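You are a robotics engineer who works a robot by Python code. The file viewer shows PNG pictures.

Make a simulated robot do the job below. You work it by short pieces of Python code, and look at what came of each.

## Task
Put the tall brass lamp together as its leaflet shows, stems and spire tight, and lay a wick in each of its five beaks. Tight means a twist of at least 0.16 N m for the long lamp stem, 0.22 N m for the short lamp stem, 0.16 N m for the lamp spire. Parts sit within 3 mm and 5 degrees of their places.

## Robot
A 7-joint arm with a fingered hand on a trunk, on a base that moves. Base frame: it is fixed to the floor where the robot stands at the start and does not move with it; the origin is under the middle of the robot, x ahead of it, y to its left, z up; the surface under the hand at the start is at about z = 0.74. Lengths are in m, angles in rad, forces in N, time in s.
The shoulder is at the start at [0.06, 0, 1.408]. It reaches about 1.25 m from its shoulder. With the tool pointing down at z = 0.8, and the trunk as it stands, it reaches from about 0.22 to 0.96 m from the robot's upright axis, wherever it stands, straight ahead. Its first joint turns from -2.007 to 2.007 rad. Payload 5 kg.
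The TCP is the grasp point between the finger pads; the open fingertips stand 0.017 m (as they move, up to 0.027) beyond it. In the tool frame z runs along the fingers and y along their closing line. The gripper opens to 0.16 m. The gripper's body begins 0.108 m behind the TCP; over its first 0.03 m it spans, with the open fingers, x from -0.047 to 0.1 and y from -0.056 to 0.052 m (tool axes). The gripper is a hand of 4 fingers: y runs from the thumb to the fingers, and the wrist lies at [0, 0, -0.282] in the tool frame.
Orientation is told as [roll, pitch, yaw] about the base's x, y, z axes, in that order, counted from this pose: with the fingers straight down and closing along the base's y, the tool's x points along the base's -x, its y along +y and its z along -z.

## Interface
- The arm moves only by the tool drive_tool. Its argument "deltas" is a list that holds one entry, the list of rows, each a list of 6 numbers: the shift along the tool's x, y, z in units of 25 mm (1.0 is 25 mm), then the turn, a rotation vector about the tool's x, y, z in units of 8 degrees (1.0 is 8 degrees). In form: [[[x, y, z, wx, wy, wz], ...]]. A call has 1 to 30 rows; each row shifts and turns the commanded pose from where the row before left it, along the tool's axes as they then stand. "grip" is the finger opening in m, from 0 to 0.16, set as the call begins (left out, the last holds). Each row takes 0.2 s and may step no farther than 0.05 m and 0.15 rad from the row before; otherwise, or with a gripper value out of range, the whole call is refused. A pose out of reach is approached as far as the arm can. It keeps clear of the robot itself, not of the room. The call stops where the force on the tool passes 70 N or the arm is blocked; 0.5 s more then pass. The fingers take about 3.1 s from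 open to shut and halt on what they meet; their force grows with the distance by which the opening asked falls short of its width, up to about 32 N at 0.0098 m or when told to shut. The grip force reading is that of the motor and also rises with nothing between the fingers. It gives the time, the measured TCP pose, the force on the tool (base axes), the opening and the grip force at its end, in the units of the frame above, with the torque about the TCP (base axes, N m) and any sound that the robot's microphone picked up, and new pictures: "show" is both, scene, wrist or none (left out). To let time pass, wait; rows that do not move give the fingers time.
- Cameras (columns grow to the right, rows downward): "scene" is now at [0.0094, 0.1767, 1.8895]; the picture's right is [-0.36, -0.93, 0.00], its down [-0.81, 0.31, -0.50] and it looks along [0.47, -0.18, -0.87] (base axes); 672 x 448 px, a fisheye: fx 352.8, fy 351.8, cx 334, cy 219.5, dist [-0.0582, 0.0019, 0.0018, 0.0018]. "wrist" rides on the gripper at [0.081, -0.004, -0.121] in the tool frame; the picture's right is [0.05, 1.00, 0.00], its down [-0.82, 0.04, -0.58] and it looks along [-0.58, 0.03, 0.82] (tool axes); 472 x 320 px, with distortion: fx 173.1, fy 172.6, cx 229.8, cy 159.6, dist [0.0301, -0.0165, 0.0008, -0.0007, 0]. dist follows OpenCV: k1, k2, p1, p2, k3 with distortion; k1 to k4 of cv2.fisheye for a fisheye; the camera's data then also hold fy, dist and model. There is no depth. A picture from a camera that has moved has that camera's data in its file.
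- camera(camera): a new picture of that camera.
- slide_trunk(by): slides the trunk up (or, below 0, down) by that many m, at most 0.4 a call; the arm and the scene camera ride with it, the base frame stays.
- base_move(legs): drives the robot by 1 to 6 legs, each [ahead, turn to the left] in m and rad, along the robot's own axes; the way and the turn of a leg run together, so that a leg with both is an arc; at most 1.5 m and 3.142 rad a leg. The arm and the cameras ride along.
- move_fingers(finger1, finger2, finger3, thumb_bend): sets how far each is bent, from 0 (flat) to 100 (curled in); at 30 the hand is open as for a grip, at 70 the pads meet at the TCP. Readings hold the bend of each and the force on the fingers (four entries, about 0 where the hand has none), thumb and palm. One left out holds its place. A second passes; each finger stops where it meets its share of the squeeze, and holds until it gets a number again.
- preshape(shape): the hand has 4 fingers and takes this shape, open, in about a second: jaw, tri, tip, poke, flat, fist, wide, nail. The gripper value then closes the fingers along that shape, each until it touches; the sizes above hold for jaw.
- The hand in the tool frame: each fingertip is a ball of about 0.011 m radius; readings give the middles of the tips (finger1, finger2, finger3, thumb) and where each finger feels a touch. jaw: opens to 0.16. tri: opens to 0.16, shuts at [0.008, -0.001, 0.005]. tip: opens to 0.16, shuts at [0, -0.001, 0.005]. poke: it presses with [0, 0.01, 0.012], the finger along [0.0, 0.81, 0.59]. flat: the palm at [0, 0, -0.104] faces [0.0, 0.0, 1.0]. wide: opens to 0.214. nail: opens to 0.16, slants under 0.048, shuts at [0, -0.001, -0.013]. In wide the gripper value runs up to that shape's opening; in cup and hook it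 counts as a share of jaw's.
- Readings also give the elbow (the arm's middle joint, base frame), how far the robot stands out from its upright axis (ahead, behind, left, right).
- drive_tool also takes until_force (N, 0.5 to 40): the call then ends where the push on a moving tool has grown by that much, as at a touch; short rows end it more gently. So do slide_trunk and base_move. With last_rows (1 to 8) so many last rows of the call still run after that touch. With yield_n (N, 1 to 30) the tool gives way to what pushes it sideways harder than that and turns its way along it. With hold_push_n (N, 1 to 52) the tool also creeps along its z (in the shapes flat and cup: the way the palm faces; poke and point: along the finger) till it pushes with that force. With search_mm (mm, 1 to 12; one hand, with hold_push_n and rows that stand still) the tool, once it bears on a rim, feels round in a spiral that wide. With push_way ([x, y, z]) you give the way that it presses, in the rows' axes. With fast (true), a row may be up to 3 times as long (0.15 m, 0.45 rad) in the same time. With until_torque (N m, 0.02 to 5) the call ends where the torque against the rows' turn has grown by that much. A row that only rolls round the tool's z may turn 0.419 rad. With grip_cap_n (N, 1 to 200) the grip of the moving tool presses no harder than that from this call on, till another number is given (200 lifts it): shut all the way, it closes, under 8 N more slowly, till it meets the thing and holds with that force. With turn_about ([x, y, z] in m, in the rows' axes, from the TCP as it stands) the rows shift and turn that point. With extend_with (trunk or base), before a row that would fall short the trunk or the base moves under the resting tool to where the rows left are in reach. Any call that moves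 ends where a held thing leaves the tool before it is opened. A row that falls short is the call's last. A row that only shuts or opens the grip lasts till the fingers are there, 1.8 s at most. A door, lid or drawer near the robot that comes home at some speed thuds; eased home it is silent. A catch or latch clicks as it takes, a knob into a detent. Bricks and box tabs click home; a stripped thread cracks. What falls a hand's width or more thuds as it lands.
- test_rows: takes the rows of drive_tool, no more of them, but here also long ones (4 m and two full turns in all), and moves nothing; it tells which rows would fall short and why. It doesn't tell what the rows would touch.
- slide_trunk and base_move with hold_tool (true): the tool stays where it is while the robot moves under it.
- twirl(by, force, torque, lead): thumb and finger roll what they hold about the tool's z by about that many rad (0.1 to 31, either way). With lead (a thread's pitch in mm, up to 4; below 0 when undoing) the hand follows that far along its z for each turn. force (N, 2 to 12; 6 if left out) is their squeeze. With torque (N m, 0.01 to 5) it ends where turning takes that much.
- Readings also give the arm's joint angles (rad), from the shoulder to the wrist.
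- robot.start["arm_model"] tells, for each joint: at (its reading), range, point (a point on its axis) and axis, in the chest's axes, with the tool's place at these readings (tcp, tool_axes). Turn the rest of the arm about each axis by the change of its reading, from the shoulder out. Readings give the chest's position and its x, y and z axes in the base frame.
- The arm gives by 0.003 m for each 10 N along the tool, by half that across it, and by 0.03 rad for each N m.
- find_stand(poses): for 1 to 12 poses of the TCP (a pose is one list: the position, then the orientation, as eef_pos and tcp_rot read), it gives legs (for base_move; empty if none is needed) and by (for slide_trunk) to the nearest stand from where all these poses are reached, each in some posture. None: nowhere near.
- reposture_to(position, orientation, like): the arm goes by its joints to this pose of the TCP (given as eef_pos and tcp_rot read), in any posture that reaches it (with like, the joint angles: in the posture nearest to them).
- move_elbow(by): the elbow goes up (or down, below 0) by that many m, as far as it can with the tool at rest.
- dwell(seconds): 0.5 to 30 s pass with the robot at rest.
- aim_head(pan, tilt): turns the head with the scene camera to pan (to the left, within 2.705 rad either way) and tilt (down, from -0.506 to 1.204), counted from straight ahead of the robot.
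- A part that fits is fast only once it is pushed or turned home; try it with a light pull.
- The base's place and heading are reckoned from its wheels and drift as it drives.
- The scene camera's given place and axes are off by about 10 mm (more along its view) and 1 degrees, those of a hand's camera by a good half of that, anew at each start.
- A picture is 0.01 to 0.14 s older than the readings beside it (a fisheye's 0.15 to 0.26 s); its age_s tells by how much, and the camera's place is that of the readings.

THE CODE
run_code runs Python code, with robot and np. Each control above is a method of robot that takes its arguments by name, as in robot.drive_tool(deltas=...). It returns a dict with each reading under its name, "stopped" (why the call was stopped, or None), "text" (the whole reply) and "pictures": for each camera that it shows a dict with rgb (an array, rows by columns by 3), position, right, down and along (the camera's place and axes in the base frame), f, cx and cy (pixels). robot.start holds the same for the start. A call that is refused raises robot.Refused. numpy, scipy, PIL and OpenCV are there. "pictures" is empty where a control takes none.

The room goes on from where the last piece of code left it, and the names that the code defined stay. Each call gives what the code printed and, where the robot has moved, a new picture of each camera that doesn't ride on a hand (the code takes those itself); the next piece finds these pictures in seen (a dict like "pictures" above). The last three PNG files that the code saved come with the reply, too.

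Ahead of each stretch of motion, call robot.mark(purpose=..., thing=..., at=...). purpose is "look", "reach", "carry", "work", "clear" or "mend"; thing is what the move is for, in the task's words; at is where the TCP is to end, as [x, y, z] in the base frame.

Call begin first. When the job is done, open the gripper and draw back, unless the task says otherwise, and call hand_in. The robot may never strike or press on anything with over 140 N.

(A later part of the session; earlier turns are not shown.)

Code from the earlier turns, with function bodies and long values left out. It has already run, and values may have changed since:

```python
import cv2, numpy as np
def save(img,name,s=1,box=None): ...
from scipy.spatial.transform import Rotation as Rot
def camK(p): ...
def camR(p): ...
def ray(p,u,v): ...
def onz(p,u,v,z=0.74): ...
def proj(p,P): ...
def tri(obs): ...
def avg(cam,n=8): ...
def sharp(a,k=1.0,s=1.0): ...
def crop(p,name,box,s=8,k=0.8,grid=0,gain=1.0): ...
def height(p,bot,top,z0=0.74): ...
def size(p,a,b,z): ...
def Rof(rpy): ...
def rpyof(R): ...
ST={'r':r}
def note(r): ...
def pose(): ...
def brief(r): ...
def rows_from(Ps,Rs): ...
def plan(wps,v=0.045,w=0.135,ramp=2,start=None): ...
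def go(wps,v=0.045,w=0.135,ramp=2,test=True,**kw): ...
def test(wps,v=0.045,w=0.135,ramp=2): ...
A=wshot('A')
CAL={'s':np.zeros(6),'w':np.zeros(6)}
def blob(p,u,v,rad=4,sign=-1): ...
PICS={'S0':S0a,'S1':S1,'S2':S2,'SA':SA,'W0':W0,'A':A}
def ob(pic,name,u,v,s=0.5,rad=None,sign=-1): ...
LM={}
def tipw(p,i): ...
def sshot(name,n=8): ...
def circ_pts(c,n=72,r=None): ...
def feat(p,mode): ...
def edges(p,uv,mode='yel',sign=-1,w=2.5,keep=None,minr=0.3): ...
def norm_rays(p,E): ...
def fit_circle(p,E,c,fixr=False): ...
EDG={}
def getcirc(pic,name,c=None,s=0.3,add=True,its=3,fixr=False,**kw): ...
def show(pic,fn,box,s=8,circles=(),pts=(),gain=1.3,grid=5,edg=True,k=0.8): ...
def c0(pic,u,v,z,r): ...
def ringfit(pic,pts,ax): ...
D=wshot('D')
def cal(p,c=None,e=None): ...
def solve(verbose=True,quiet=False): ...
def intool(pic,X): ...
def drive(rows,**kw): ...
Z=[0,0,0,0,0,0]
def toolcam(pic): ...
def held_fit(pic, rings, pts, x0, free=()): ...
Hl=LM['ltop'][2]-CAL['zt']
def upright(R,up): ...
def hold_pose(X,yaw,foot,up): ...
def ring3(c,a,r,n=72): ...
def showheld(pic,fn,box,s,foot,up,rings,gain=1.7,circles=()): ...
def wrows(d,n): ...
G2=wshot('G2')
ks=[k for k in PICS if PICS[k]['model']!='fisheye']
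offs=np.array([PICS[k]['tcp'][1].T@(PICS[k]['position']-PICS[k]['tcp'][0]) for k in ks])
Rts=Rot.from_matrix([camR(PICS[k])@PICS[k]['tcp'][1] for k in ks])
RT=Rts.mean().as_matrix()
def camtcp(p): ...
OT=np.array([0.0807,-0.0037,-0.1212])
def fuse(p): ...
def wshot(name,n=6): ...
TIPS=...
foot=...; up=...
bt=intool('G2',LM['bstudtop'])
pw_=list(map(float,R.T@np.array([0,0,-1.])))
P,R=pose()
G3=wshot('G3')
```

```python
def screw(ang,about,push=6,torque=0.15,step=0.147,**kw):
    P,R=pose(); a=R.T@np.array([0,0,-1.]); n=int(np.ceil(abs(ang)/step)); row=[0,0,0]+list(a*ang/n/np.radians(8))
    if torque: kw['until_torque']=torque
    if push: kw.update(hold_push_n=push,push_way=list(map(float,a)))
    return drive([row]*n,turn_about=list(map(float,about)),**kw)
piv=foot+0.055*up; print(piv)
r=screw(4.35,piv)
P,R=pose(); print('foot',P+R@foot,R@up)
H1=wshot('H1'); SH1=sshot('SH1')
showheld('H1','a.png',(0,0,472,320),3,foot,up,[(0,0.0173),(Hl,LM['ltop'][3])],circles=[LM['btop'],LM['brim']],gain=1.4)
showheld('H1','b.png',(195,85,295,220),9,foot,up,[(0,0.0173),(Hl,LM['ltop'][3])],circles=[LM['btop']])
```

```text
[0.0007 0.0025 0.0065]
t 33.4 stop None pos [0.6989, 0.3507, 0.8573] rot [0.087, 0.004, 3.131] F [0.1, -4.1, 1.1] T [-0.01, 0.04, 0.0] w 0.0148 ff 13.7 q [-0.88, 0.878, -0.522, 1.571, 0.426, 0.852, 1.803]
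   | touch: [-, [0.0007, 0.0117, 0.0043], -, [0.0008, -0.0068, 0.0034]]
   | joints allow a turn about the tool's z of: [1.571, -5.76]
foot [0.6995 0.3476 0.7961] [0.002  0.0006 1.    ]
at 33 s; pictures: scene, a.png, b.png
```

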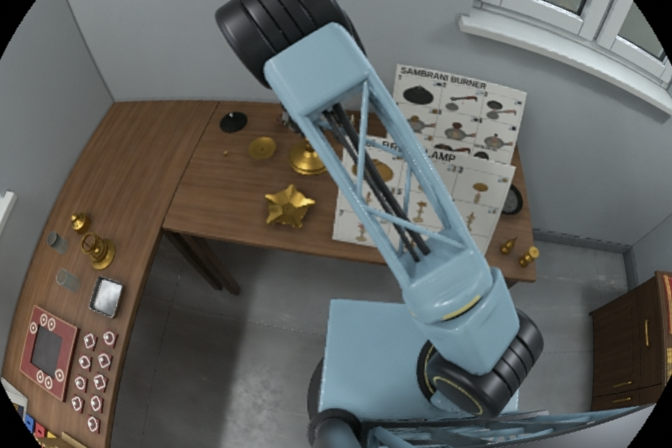

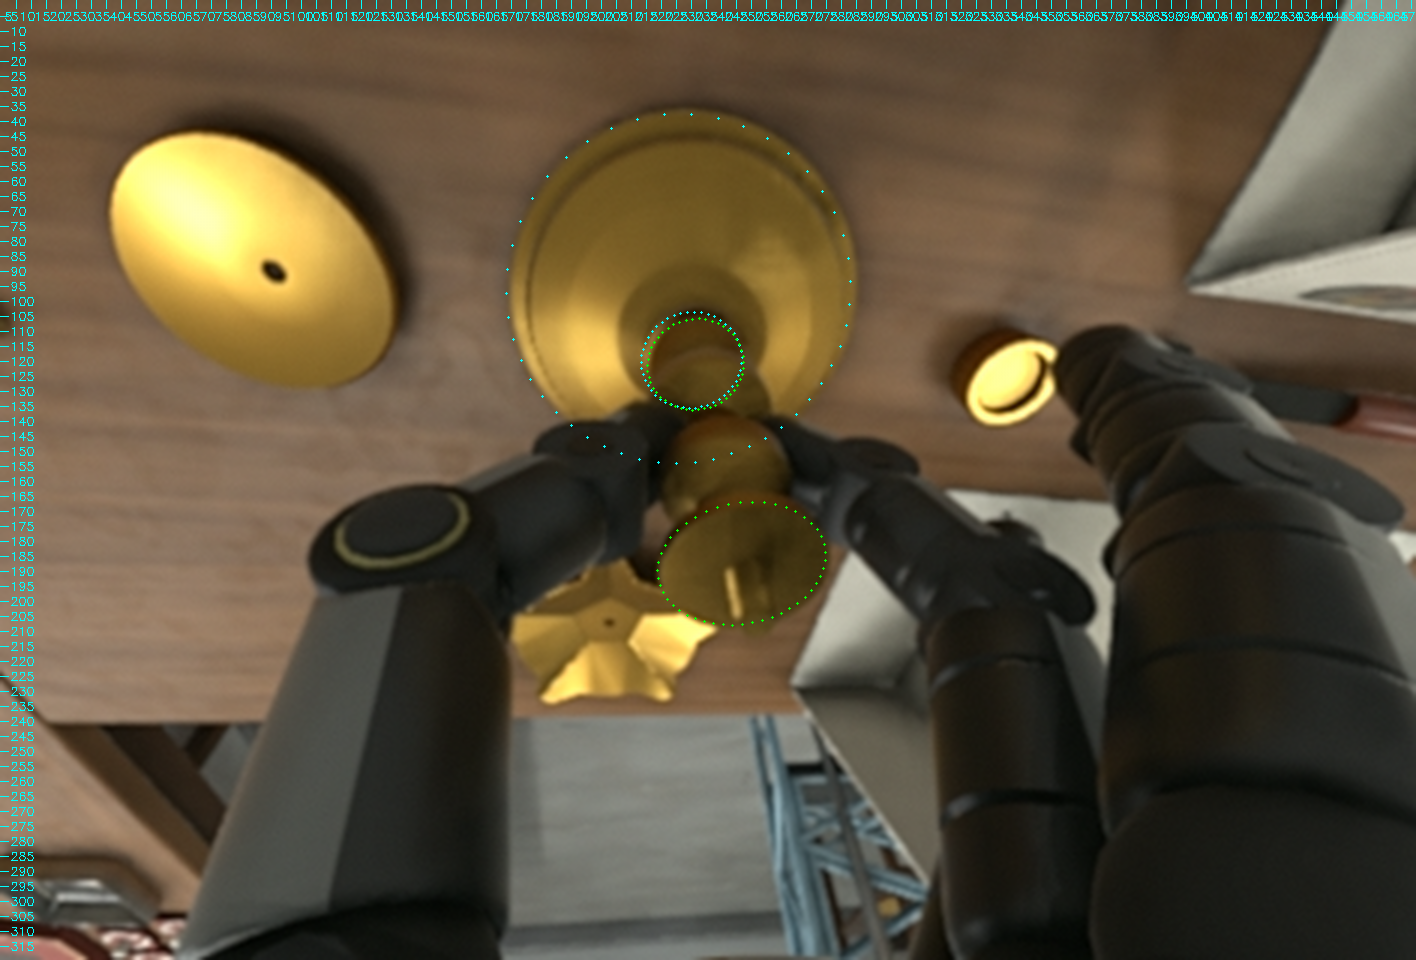

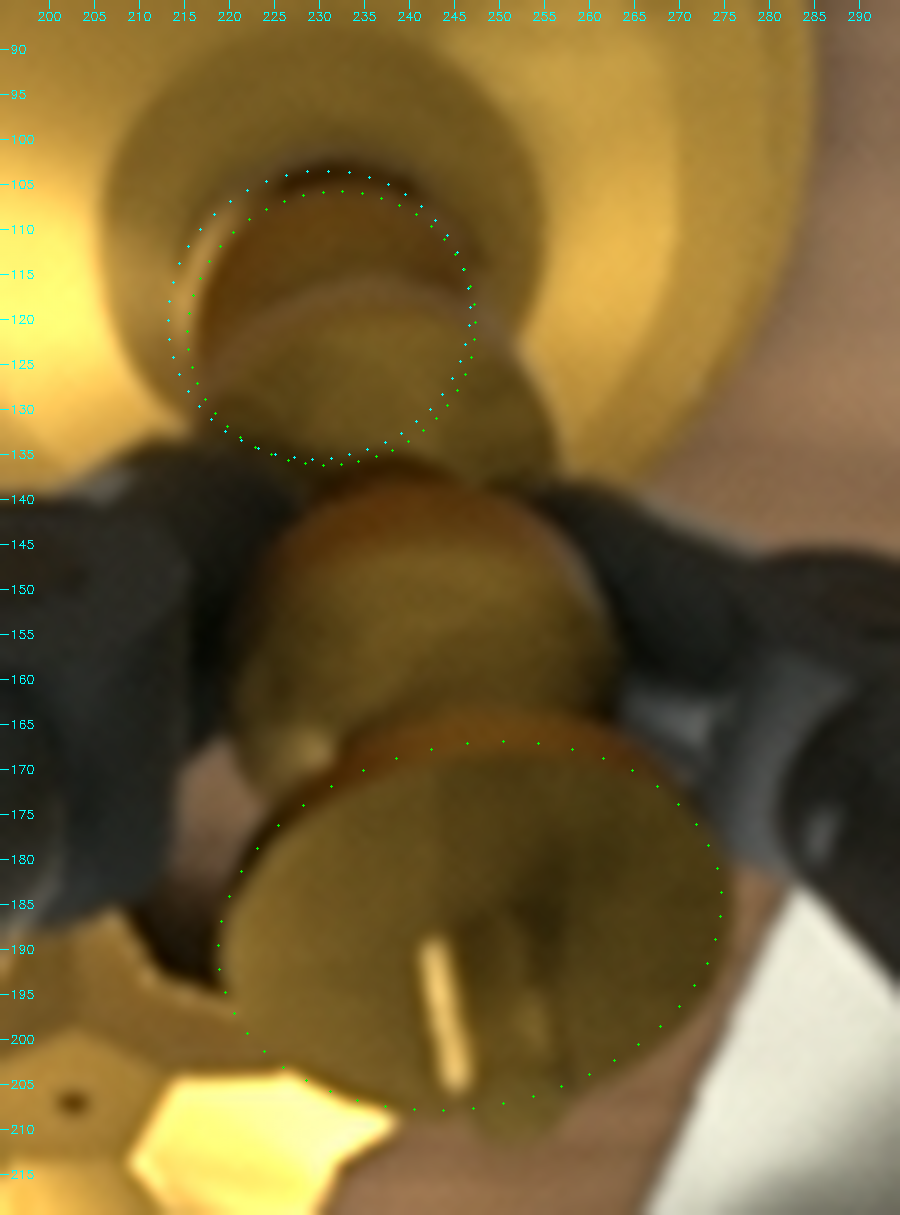

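```python
getcirc('G3','brim',mode='yel',w=4,keep=lambda q:q[1]<133)
getcirc('H1','brim',mode='yel',w=4,keep=lambda q:q[1]<133)
getcirc('H1','prim',mode='yel',w=4)
ob('G3','shole',*proj(cal(G3),LM['shole'])[0],.4,5)
ob('H1','shole',202.6,207,.4,3); ob('H1','phole',91,90,.4,6)
solve()
for k in('G2','G3','H1'): print(k,PICS[k]['tcp'][0],intool(k,LM['btop']))
def align(a,b,box,mode=cv2.MOTION_TRANSLATION):
    x0,y0,x1,y1=box; f=lambda p:np.ascontiguousarray(p['f32'][y0:y1,x0:x1].mean(2).astype(np.float32))
    return cv2.findTransformECC(f(a),f(b),np.eye(2,3,dtype=np.float32),mode,(3,100,1e-6))
print(align(G2,G3,(215,160,280,215)))
show('H1','a.png',(0,0,472,320),3,circles=[LM['btop'],LM['brim'],LM['prim']],gain=1.4,grid=20)
```

```text
G3 brim [0.6992 0.3491 0.7426 0.075 ] 49
H1 brim [0.6997 0.3471 0.7426 0.075 ] 49
H1 prim [0.7142 0.5106 0.7514 0.046 ] 72
  e A [ 0.0006  0.0005  0.0009 -0.0003 -0.001   0.001 ]
  e B [0.     0.0001 0.0002 0.0002 0.0001 0.0001]
  e C [-0.0002 -0.0008 -0.0001 -0.0001  0.0005  0.0002]
  e D [ 0.0006  0.0001 -0.0004 -0.0013  0.0012  0.    ]
  e F1 [-0.0003  0.0005  0.0001  0.0007  0.0001  0.0004]
  e G1 [-0.0001 -0.0002 -0.0006 -0.0002 -0.0001 -0.0003]
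  e G2 [-0.0003 -0.0008 -0.0003 -0.0006  0.0003 -0.0003]
  e G3 [-0.      0.0002 -0.0001  0.0001  0.0001 -0.0006]
  e H1 [-0.0002  0.0004  0.0002  0.0013  0.0005  0.0001]
  e W0 [ 0.0001 -0.0001  0.0001 -0.0001 -0.0002 -0.0003]
  tip SA [-1.6  -0.91]
  tip SA [-0.64  0.3 ]
  tip SA [0.93 0.65]
  tip A [ 0.45 -2.34]
  tip A [-2.38 -1.54]
  tip D [-3.55  0.09]
  tip D [2.49 1.35]
  circ C prim 47 rms 0.41
  circ D prim 46 rms 0.55
scene [-0.004   0.01    0.0025 -0.014   0.007   0.0023]
wrist [-0.0048  0.0021  0.0082  0.0051  0.0006 -0.0129] +- [0.0005 0.001  0.0013 0.0021 0.0018 0.0021]
zt 0.7422 0.0018 cost 76.9
brim [0.6998 0.3487 0.7431 0.0748] [0.0004 0.0004 0.0016 0.0002]
btop [0.6998 0.3486 0.7901 0.0186] [0.0005 0.0004 0.0017 0.0002]
lfoot [0.5665 0.5468 0.7435 0.0181] [0.0005 0.0006 0.0021 0.0003]
ltop [0.5665 0.5468 0.8446 0.0167] [0.0005 0.0006 0.0016 0.0001]
prim [0.7139 0.512  0.7519 0.0466] [0.0005 0.0005 0.0015 0.0002]
G2 [0.7028 0.3492 0.8587] [ 0.0002 -0.0034  0.0682]
G3 [0.7022 0.3483 0.8578] [ 0.0002 -0.0036  0.0675]
H1 [0.6992 0.3514 0.857 ] [ 0.0006 -0.0026  0.067 ]
(0.9819708229340441, array([[1.    , 0.    , 0.1163],
       [0.    , 1.    , 0.7471]], dtype=float32))
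at 33 s; pictures: a.png
```

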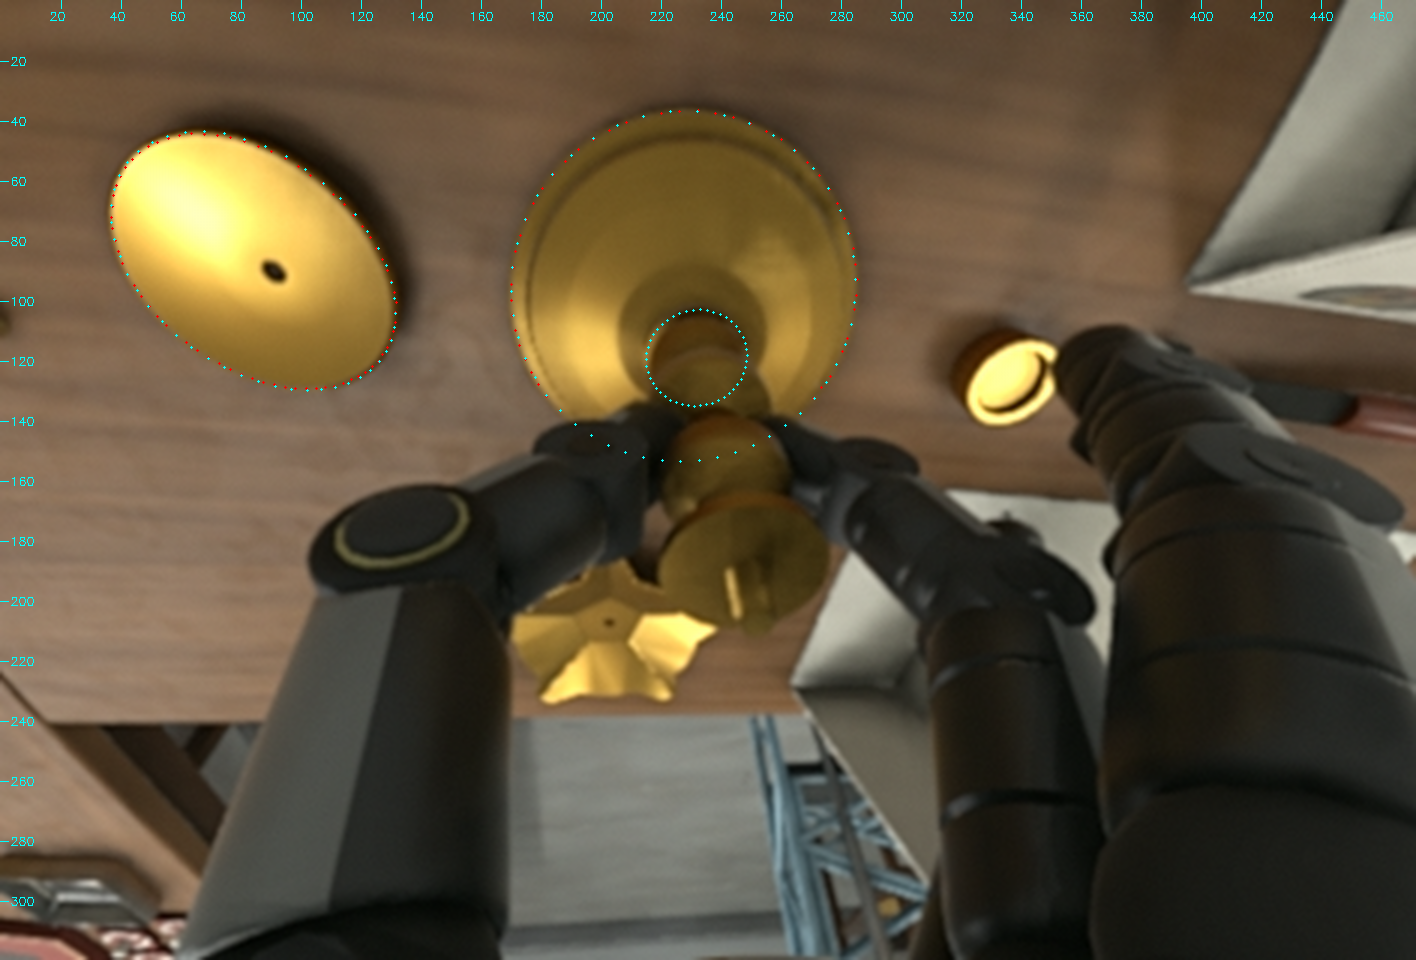

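```python
r=drive(wrows([0,0,0.004],3)+[Z]*4)
H2=wshot('H2')
showheld('H2','b.png',(195,85,295,220),9,foot,up,[(0,0.0173),(Hl,LM['ltop'][3])],circles=[LM['btop']])
print(align(H1,H2,(215,160,280,215)),align(H1,H2,(165,25,295,100)))
```

```text
t 35.0 stop None pos [0.6989, 0.3506, 0.8578] rot [0.087, 0.004, 3.128] F [0.7, -3.0, -6.7] T [0.04, -0.02, 0.07] w 0.0145 ff 14.5 q [-0.88, 0.878, -0.522, 1.573, 0.426, 0.853, 1.806]
   | mean force: [0.36, -2.77, -5.92]
   | touch: [-, [0.0014, 0.0115, 0.0034], -, [0.0002, -0.0065, 0.002]]
   | joints allow a turn about the tool's z of: [1.571, -5.76]
(0.9979245790261226, array([[ 1.    ,  0.    ,  0.0012],
       [ 0.    ,  1.    , -0.5887]], dtype=float32)) (0.9907951169655126, array([[ 1.    ,  0.    , -0.0053],
       [ 0.    ,  1.    , -0.2043]], dtype=float32))
at 35 s; pictures: scene, b.png
```

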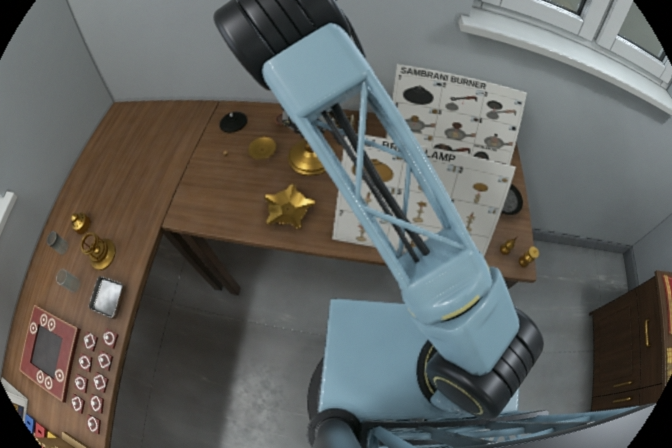

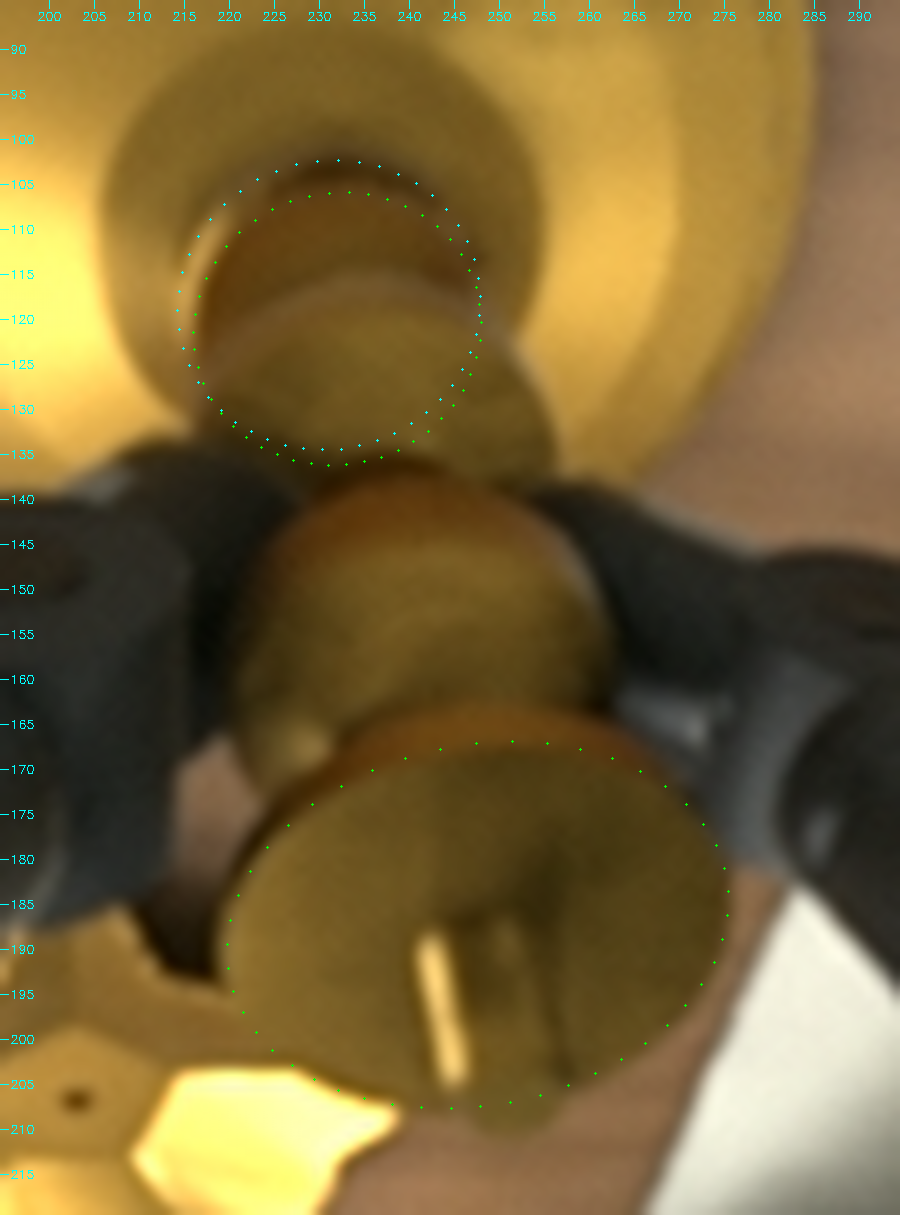

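```python
r=drive(wrows([0,0,0.002],1)+[Z]*4)
H3=wshot('H3')
print(align(H2,H3,(215,160,280,215)),align(H2,H3,(165,25,295,100)))
```

```text
t 36.1 stop None pos [0.6988, 0.3515, 0.8581] rot [0.087, 0.002, 3.128] F [1.9, -2.4, -10.4] T [0.04, 0.0, 0.01] w 0.0141 ff 14.3 q [-0.878, 0.876, -0.522, 1.573, 0.426, 0.855, 1.805]
   | mean force: [1.14, -3.02, -10.25]
   | touch: [-, [0.0011, 0.0133, 0.0018], -, [0.0007, -0.0085, 0.0021]]
   | joints allow a turn about the tool's z of: [1.571, -5.76]
(0.9978082914599953, array([[ 1.    ,  0.    , -0.1238],
       [ 0.    ,  1.    , -0.2394]], dtype=float32)) (0.9906893019037902, array([[ 1.    ,  0.    , -0.0647],
       [ 0.    ,  1.    , -0.1634]], dtype=float32))
at 36 s; pictures: scene
```

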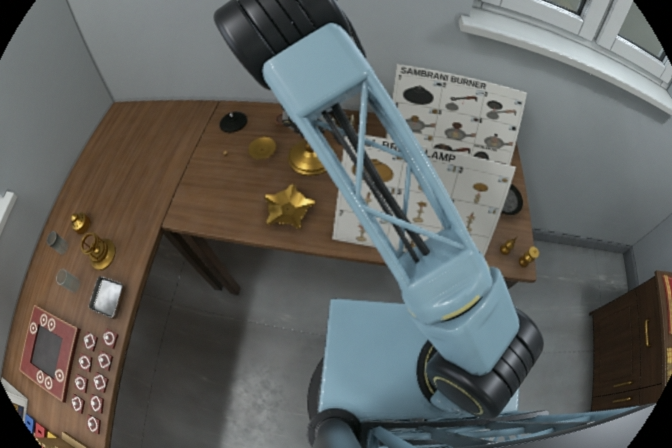

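```python
AX=LM['btop'][:2].copy()
def on_axis(yaw,z,off=(0,-0.0005)):
    R=Rof([0,0,yaw]); return (np.r_[AX,z]-R@np.array([off[0],off[1],0]),[0,0,yaw])
robot.mark(purpose='work',thing='long lamp stem',at=[AX[0],AX[1],0.852])
P,R=pose()
rows,Y=plan([on_axis(-1.9,0.8565+0.003)],w=0.145,ramp=1)
first=wrows([0,0,-0.003],1)
r=drive(first+[Z]+rows,grip=0.032)
print(r['fingertips'])
I1=wshot('I1')
show('I1','a.png',(150,80,320,230),7,gain=1.6,circles=[LM['btop'],np.r_[AX,0.7955+Hl,LM['ltop'][3]]])
```

```text
t 39.0 stop None pos [0.6993, 0.3493, 0.8573] rot [0.004, -0.001, -1.893] F [0.3, 0.8, 0.1] T [-0.03, -0.03, 0.02] w 0.0322 ff 0.0 q [-0.611, 0.794, -0.157, 1.609, 0.161, 0.75, 0.703]
   | joints allow a turn about the tool's z of: [2.967, -4.538]
[[0.0294, 0.1253, -0.0149], [0.0001, 0.0265, 0.006], [-0.0299, 0.1234, -0.0152], [-0.0004, -0.0277, 0.0041]]
at 39 s; pictures: scene, a.png
```

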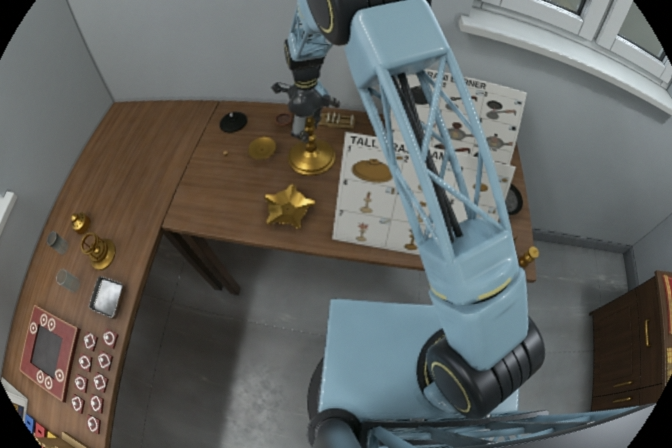

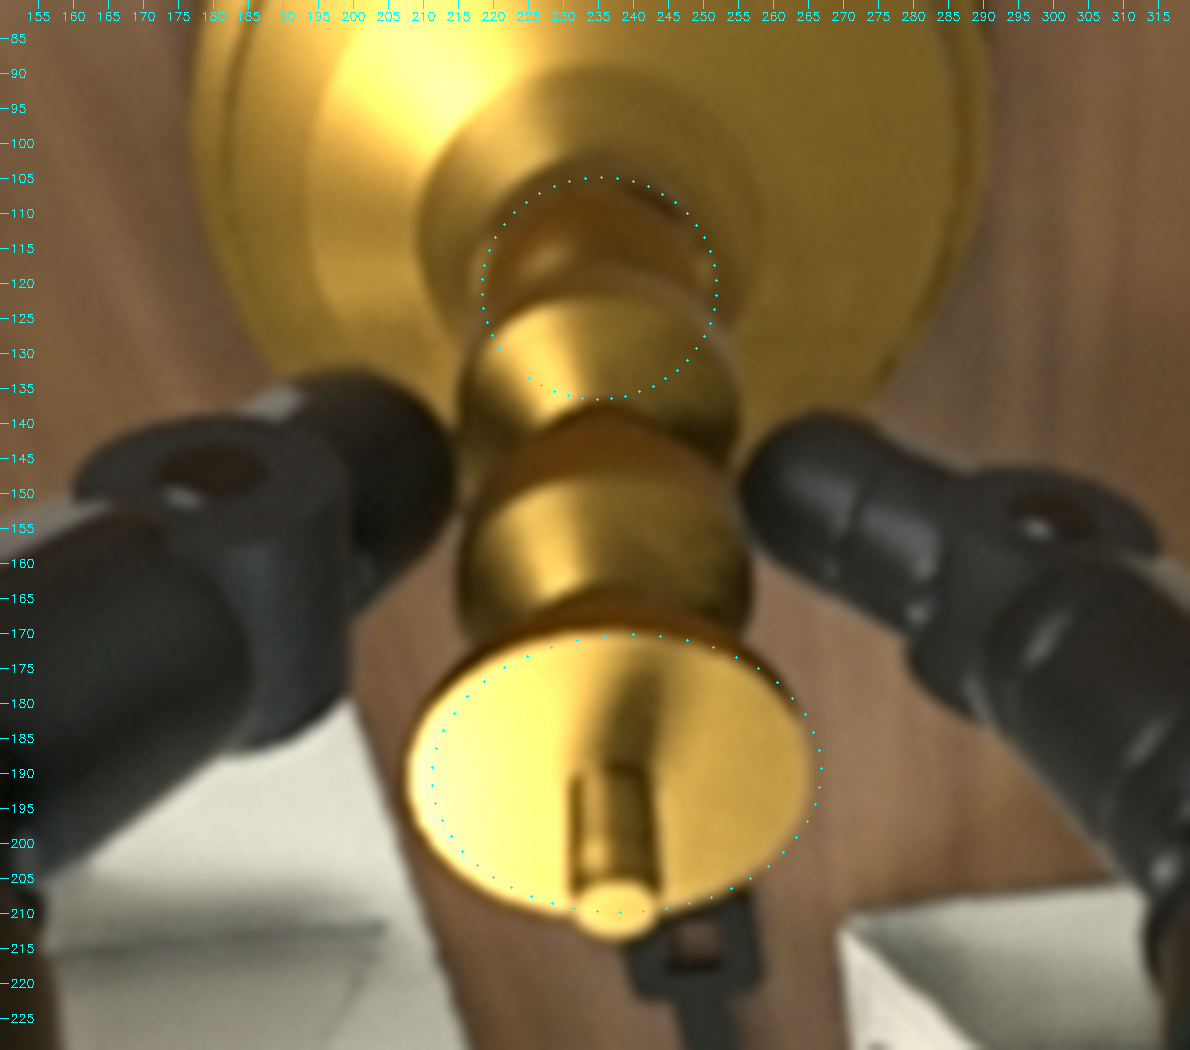

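```python
r=note(robot.twirl(by=12.6,force=8,torque=0.2,lead=1.25)); brief(r); print(r['fingertips'])
I2=wshot('I2')
show('I2','a.png',(150,80,320,230),7,gain=1.6,circles=[LM['btop'],np.r_[AX,0.7955+Hl,LM['ltop'][3]]])
```

```text
t 108.4 stop None pos [0.6993, 0.3487, 0.8513] rot [0.091, 0.014, -1.961] F [-0.4, -0.5, 0.2] T [0.01, 0.01, 0.05] w 0.0256 ff 0.0 q [-0.637, 0.773, -0.157, 1.67, 0.075, 0.635, 0.86]
   | mean force: [0.44, -0.13, 0.19]
   | fingers rolled: 12.601
   | strokes: 9
[[0.0296, 0.1228, -0.013], [-0.0001, 0.0235, 0.0066], [-0.0294, 0.1231, -0.013], [0.0009, -0.0243, 0.0039]]
at 108 s; pictures: scene, a.png
```

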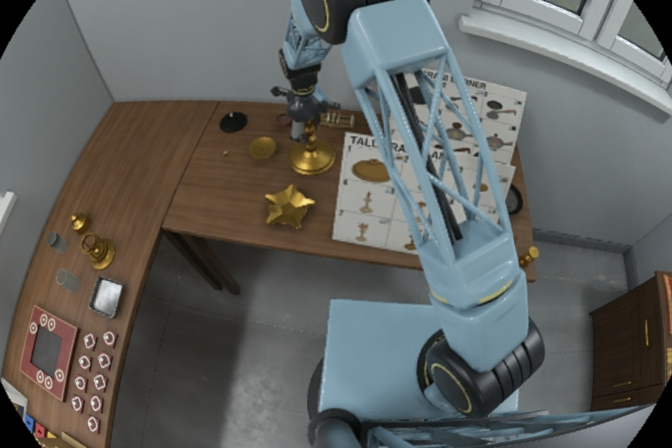

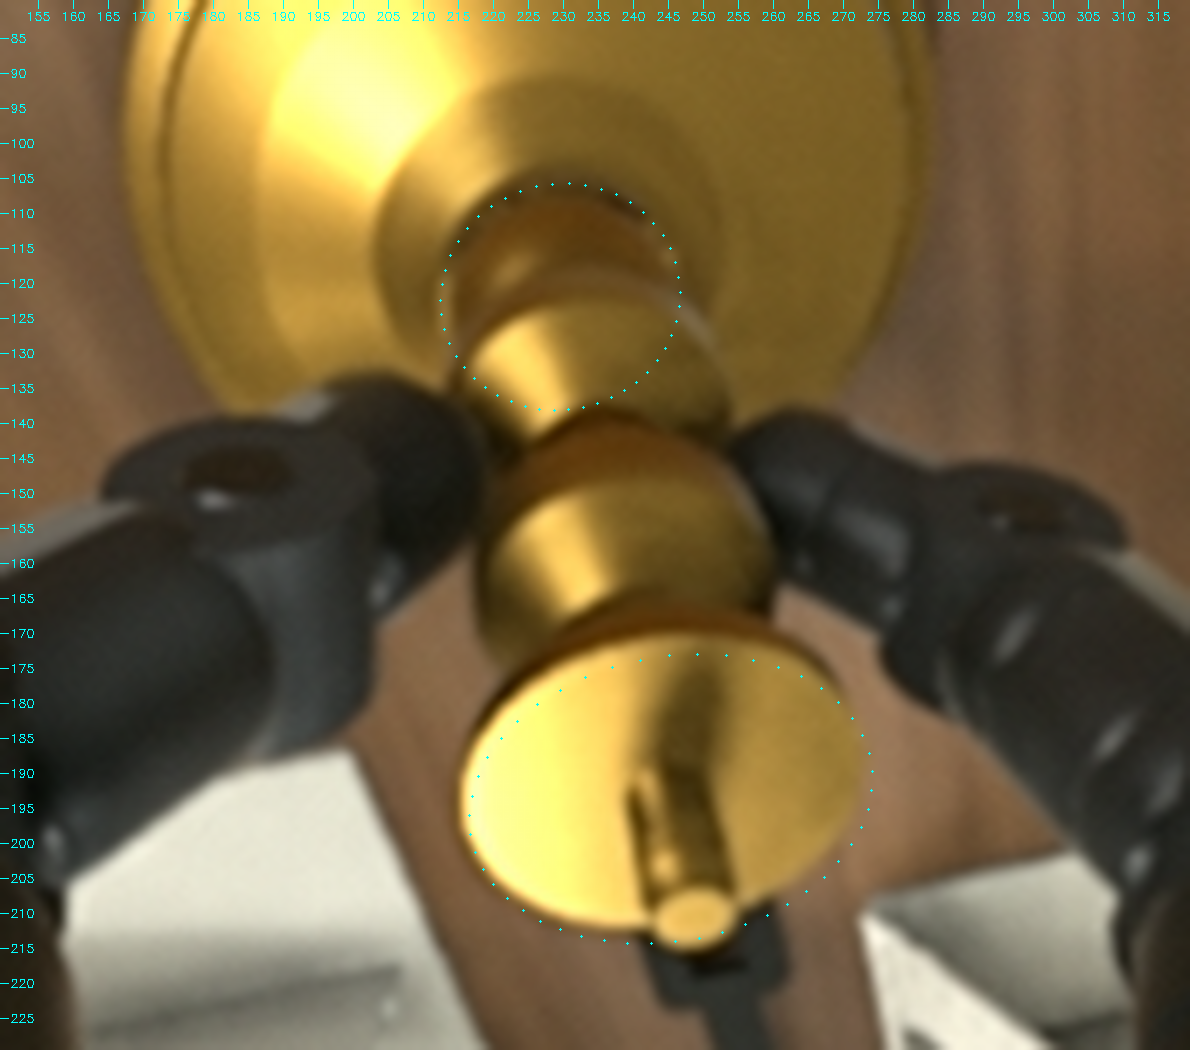

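```python
def topz(pic,z0,r=None,mode='yel',keep=None,ax=None):
    r=LM['ltop'][3] if r is None else r
    p=cal(PICS[pic]); ax=AX if ax is None else ax
    c=np.r_[ax,z0,r]
    for w in(4,2,2):
        E=edges(p,proj(p,circ_pts(c)),mode=mode,w=w,keep=keep); c,e=fit_circle(p,E,c)
    EDG[pic,'top']=E
    # slide along the sight line till the radius is r / till nearest the axis
    o=p['position']; d=c[:3]-o; c1=o+d*r/c[3]; t=((ax-o[:2])@d[:2])/(d[:2]@d[:2]); c2=o+t*d
    return c1,c2
for k in('I1','I2'):
    getcirc(k,'brim',mode='yel',w=4,keep=lambda q:q[1]<130)
solve(False,True); AX=LM['btop'][:2].copy(); print(LM['btop'])
for k in('I1','I2'): print(k,PICS[k]['e'],topz(k,0.897),'seated would be',LM['btop'][2]+LM['ltop'][2]-CAL['zt'])
```

```text
I1 brim [0.699  0.3489 0.7431 0.0745] 47
I2 brim [0.6998 0.3479 0.7431 0.0745] 45
scene [-0.0041  0.01    0.0023 -0.014   0.0072  0.0024]
wrist [-0.0047  0.0022  0.0078  0.0051  0.0006 -0.0126] +- [0.0005 0.0009 0.0013 0.0021 0.0018 0.0021]
zt 0.7423 0.0018 cost 79.9
[0.6997 0.3485 0.7903 0.0187]
I1 [ 0.0004 -0.0002  0.0003 -0.0002 -0.0004  0.    ] (array([0.6994, 0.3508, 0.9009]), array([0.699 , 0.3486, 0.8988])) seated would be 0.8927518724882018
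I2 [-0.0002  0.0005  0.0002  0.0003  0.0001  0.    ] (array([0.6997, 0.3503, 0.8976]), array([0.6995, 0.3485, 0.8959])) seated would be 0.8927518724882018
at 108 s; pictures: none, as the robot has not moved
```

```python
def truepose(pic):
    p=PICS[pic]; e=p.get('e',np.zeros(6)); P,R=p['tcp']; return P+e[:3],Rot.from_rotvec(e[3:]).as_matrix()@R
def rolls(ang,step=0.41,ease=True):
    n=int(np.ceil(abs(ang)/step))+(1 if ease else 0); w=np.ones(n)
    if ease and n>2: w[0]=w[-1]=0.5
    w*=ang/w.sum(); return [[0,0,0,0,0,x/np.radians(8)] for x in w]
P,R=truepose('I2'); yaw=rpyof(R)[2]
rows=rows_from([P,np.r_[AX,0.8545]],[R,Rof([0,0,yaw+0.05])])
r=drive([Z]+rows+rolls(-(1.6-yaw-0.05)),grip=0.034)
J0=wshot('J0'); print(J0['tcp'][0],topz('J0',0.896))
r=drive([Z]*3,grip=0.0,grip_cap_n=15)
r=drive(rolls(5.0),hold_push_n=5,until_torque=0.15)
J1=wshot('J1'); print(topz('J1',0.895))
show('J1','a.png',(150,80,320,230),6,gain=1.6,circles=[LM['btop']])
```

```text
t 111.7 stop None pos [0.7015, 0.3467, 0.8562] rot [-0.002, 0.005, 1.602] F [-0.1, -0.4, 0.0] T [0.01, 0.05, -0.01] w 0.0316 ff 0.1 q [-0.023, 0.927, 0.719, 1.609, -0.747, 0.897, -2.142]
   | joints allow a turn about the tool's z of: [6.283, -1.047]
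[0.7012 0.3471 0.8564] (array([0.7007, 0.3469, 0.8982]), array([0.7005, 0.3486, 0.8965]))
t 113.6 stop None pos [0.7004, 0.3459, 0.8553] rot [0.007, 0.004, 1.596] F [0.3, -0.5, 1.3] T [-0.01, 0.32, 0.01] w 0.0156 ff 15.3 q [-0.021, 0.934, 0.723, 1.604, -0.74, 0.906, -2.145]
   | mean force: [-0.13, -0.3, 0.01]
   | touch: [-, [-0.0005, 0.0122, 0.0121], -, [0.0002, -0.0154, -0.007]]
   | joints allow a turn about the tool's z of: [6.283, -1.047]
t 118.8 stop None pos [0.7013, 0.3482, 0.8538] rot [0.013, 0.006, 2.877] F [1.5, 0.0, 4.3] T [-0.49, 0.07, 0.03] w 0.0155 ff 14.8 q [-0.822, 0.853, -0.473, 1.604, 0.475, 0.806, 1.99]
   | touch: [-, [-0.0007, 0.0121, 0.0149], -, [-0.0006, -0.0163, -0.0071]]
   | joints allow a turn about the tool's z of: [1.396, -6.109]
(array([0.701 , 0.3489, 0.8963]), array([0.6998, 0.349 , 0.8951]))
at 119 s; pictures: scene, a.png
```

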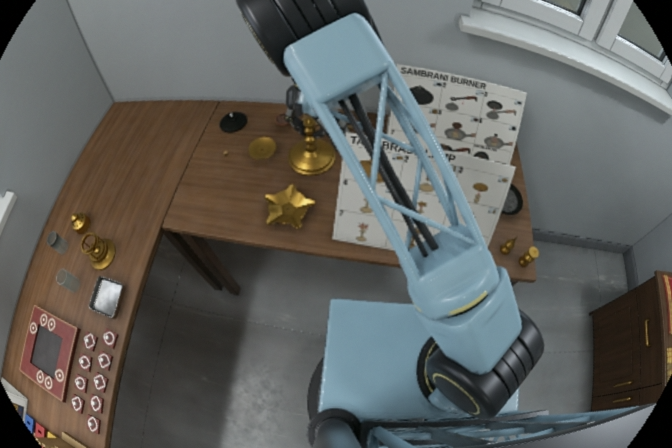

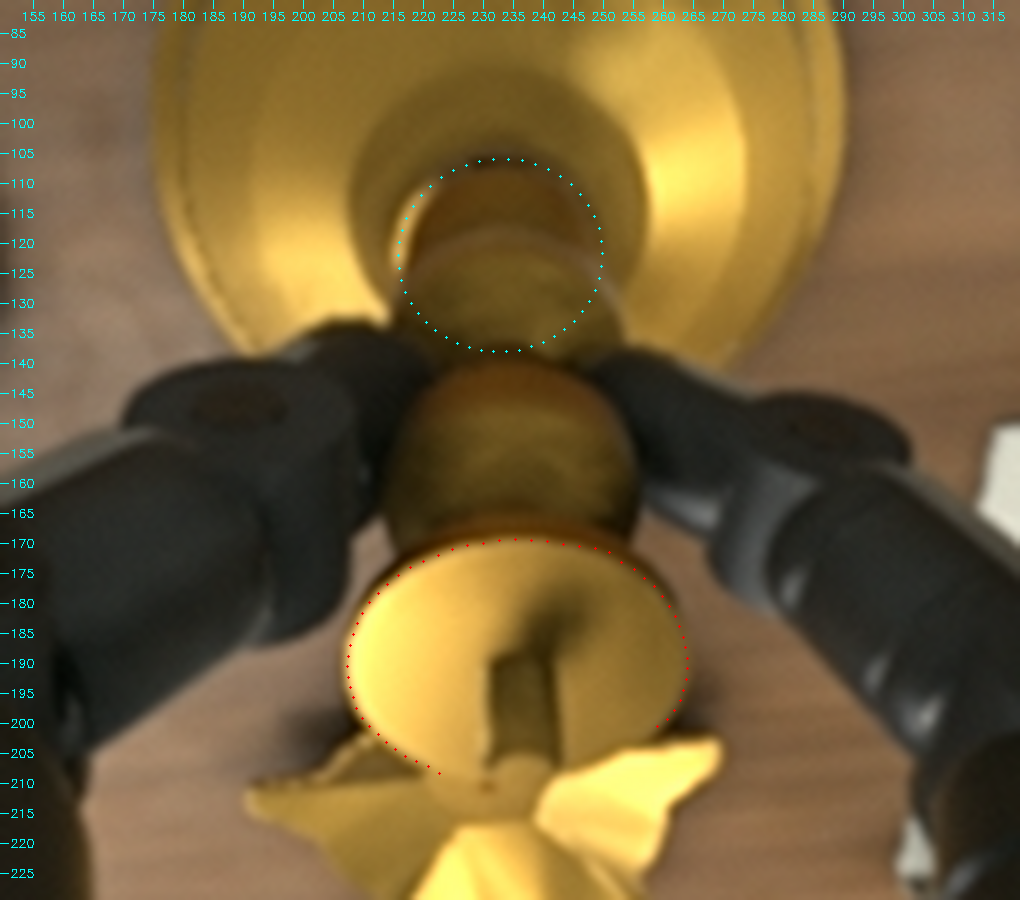

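```python
def rewind(ang,target,grip,lead=2,pic=None):
    P,R=truepose(pic) if pic else pose(); yaw=rpyof(R)[2]
    rows=rows_from([P,np.array(target,float)],[R,Rof([0,0,yaw+0.1])])
    return drive([Z]*lead+rows+rolls(-(ang-0.1)),grip=grip)
r=rewind(5.0,np.r_[AX,0.8685],0.046,pic='J1')
J2=wshot('J2'); print(J2['tcp'][0],topz('J2',0.895))
r=drive([Z]*3,grip=0.0,grip_cap_n=14)
J2b=wshot('J2b'); show('J2b','b.png',(150,80,320,230),6,gain=1.6,circles=[LM['btop']])
```

```text
t 124.4 stop None pos [0.6977, 0.3464, 0.8676] rot [-0.005, -0.011, 1.602] F [-0.5, 0.1, 0.1] T [-0.01, -0.02, -0.01] w 0.0455 ff 0.1 q [-0.016, 0.908, 0.721, 1.621, -0.723, 0.888, -2.157]
   | joints allow a turn about the tool's z of: [6.283, -1.047]
[0.6983 0.3473 0.8672] (array([0.7003, 0.3467, 0.8981]), array([0.7001, 0.3485, 0.8961]))
t 126.8 stop None pos [0.7, 0.3465, 0.866] rot [-0.003, -0.011, 1.595] F [1.5, -1.0, -0.2] T [0.0, -0.05, -0.02] w 0.0271 ff 14.1 q [-0.017, 0.908, 0.719, 1.62, -0.723, 0.887, -2.152]
   | mean force: [0.64, 0.02, 0.03]
   | touch: [-, [0.0003, 0.015, 0.0054], -, [0.0002, -0.0165, 0.004]]
   | joints allow a turn about the tool's z of: [6.283, -1.047]
at 127 s; pictures: scene, b.png
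```

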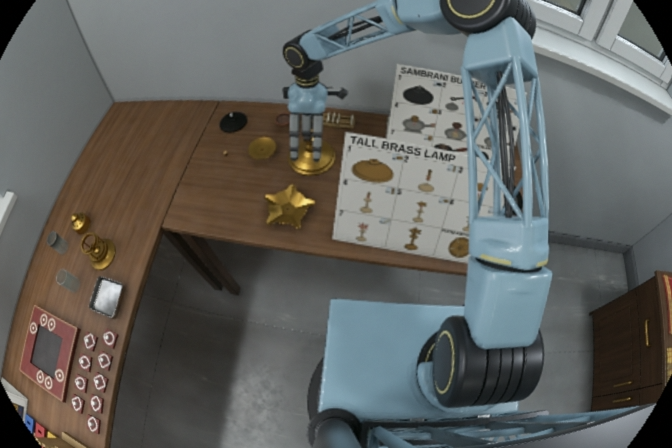

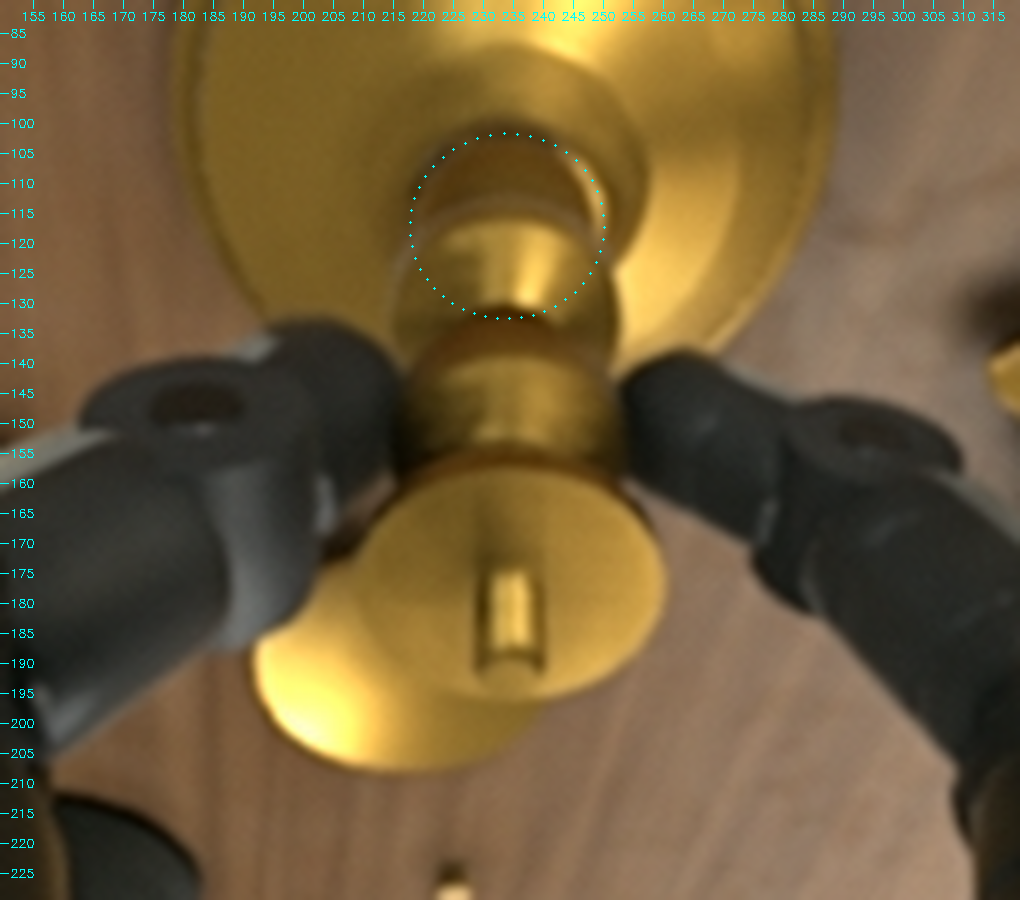

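```python
r=drive(rolls(5.0),hold_push_n=5,until_torque=0.15)
J3=wshot('J3'); print(topz('J3',0.895))
show('J3','a.png',(150,20,320,230),6,gain=1.6,circles=[LM['btop'],LM['brim']])
```

```text
t 132.3 stop stopped in row 14: the torque grew by the amount asked; the commanded pose is now the measured one pos [0.7011, 0.3471, 0.8518] rot [0.008, 0.006, 2.902] F [0.6, 0.3, 1.6] T [-0.37, 0.1, 0.04] w 0.0202 ff 14.5 q [-0.82, 0.853, -0.471, 1.607, 0.483, 0.799, 1.957]
   | touch: [-, [-0.0015, 0.01, 0.0104], -, [0.0001, -0.0165, -0.0091]]
   | joints allow a turn about the tool's z of: [1.396, -6.109]
   | stopped in row 14: the torque grew by the amount asked; the commanded pose is now the measured one
(array([0.702 , 0.3492, 0.8966]), array([0.6998, 0.3495, 0.8945]))
at 132 s; pictures: scene, a.png
```

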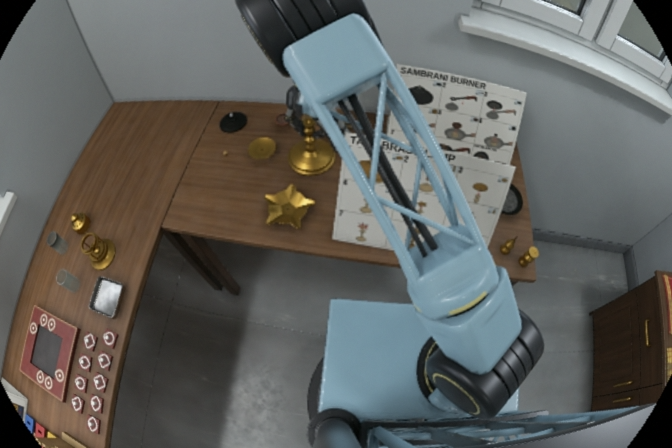

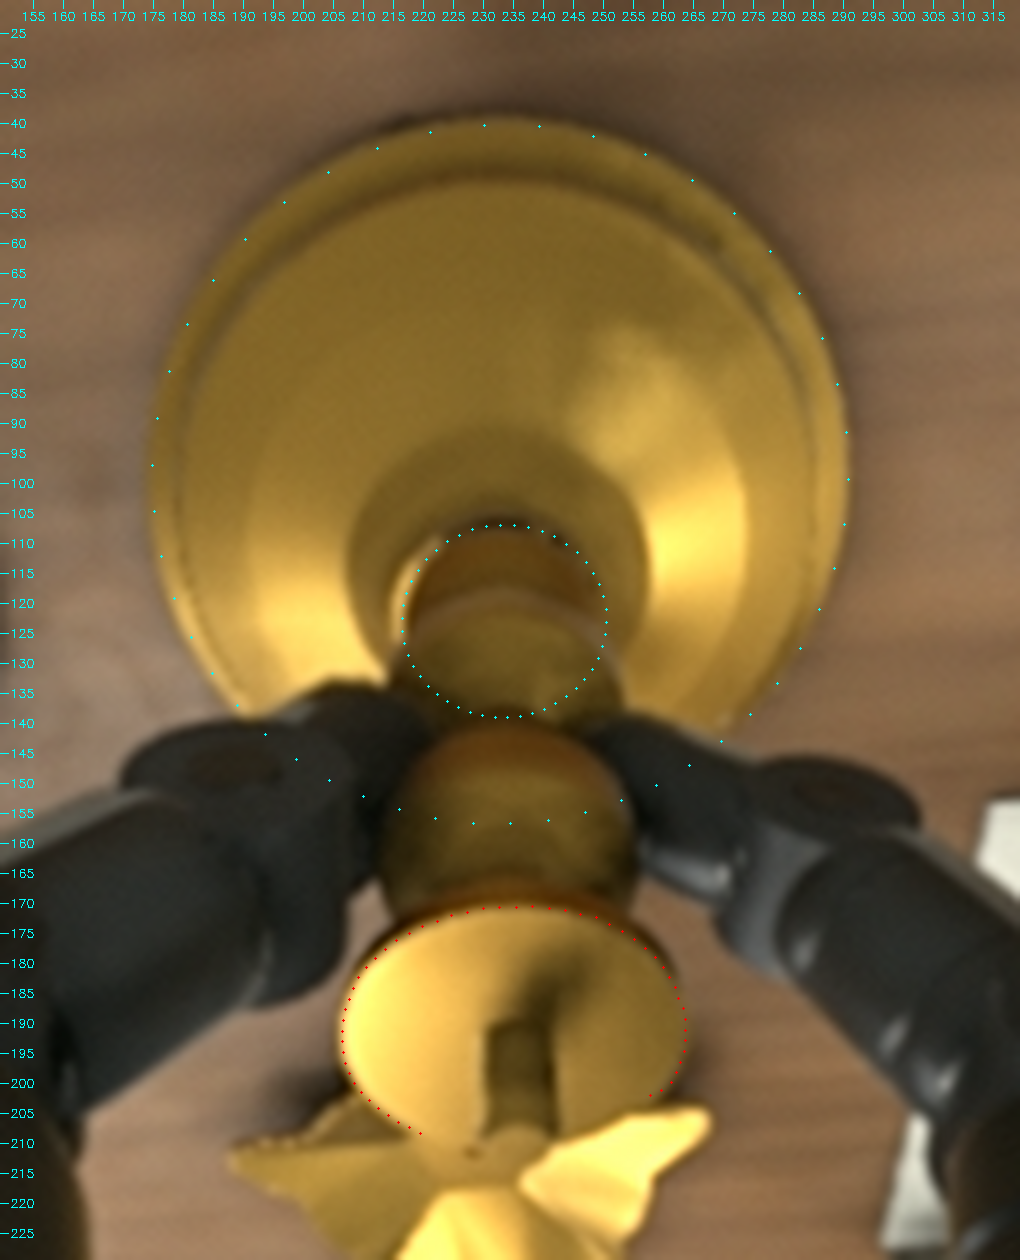

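```python
r=rewind(4.98,np.r_[AX,0.8675],0.046,lead=3,pic='J3')
J4=wshot('J4'); print(J4['tcp'][0],topz('J4',0.895))
r=drive([Z]*3,grip=0.0,grip_cap_n=20)
r=drive(rolls(4.9,step=0.3),until_torque=0.2)
J5=wshot('J5'); print(topz('J5',0.895))
show('J5','a.png',(150,20,320,230),5,gain=1.6,circles=[LM['btop'],LM['brim']])
```

```text
t 137.6 stop None pos [0.6991, 0.3474, 0.867] rot [-0.003, -0.009, 1.6] F [0.2, 0.0, -0.5] T [0.02, -0.02, -0.02] w 0.0461 ff 0.0 q [-0.021, 0.906, 0.716, 1.616, -0.716, 0.892, -2.162]
   | joints allow a turn about the tool's z of: [6.283, -1.047]
[0.6991 0.3482 0.8668] (array([0.7004, 0.3477, 0.8965]), array([0.7003, 0.3485, 0.8955]))
t 139.3 stop None pos [0.6992, 0.3473, 0.8665] rot [0.0, -0.01, 1.598] F [1.9, 0.5, 1.1] T [-0.01, 0.01, 0.0] w 0.0275 ff 20.3 q [-0.021, 0.908, 0.714, 1.616, -0.714, 0.892, -2.161]
   | mean force: [0.17, 0.06, -0.07]
   | touch: [-, [-0.0005, 0.0153, 0.006], -, [-0.0004, -0.017, 0.0047]]
   | joints allow a turn about the tool's z of: [6.283, -1.047]
t 140.6 stop stopped in row 3: the torque grew by the amount asked; the commanded pose is now the measured one pos [0.6972, 0.344, 0.8667] rot [0.006, -0.011, 1.085] F [-2.1, -4.3, -0.8] T [-0.02, 0.07, -0.19] w 0.0277 ff 19.9 q [-0.082, 0.862, 0.604, 1.625, -0.602, 0.841, -1.726]
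   | touch: [-, [-0.0027, 0.0147, 0.0057], -, [-0.0023, -0.0163, 0.0036]]
   | joints allow a turn about the tool's z of: [5.934, -1.571]
   | stopped in row 3: the torque grew by the amount asked; the commanded pose is now the measured one
(array([0.6993, 0.3471, 0.8958]), array([0.6999, 0.3484, 0.8943]))
at 141 s; pictures: scene, a.png
```

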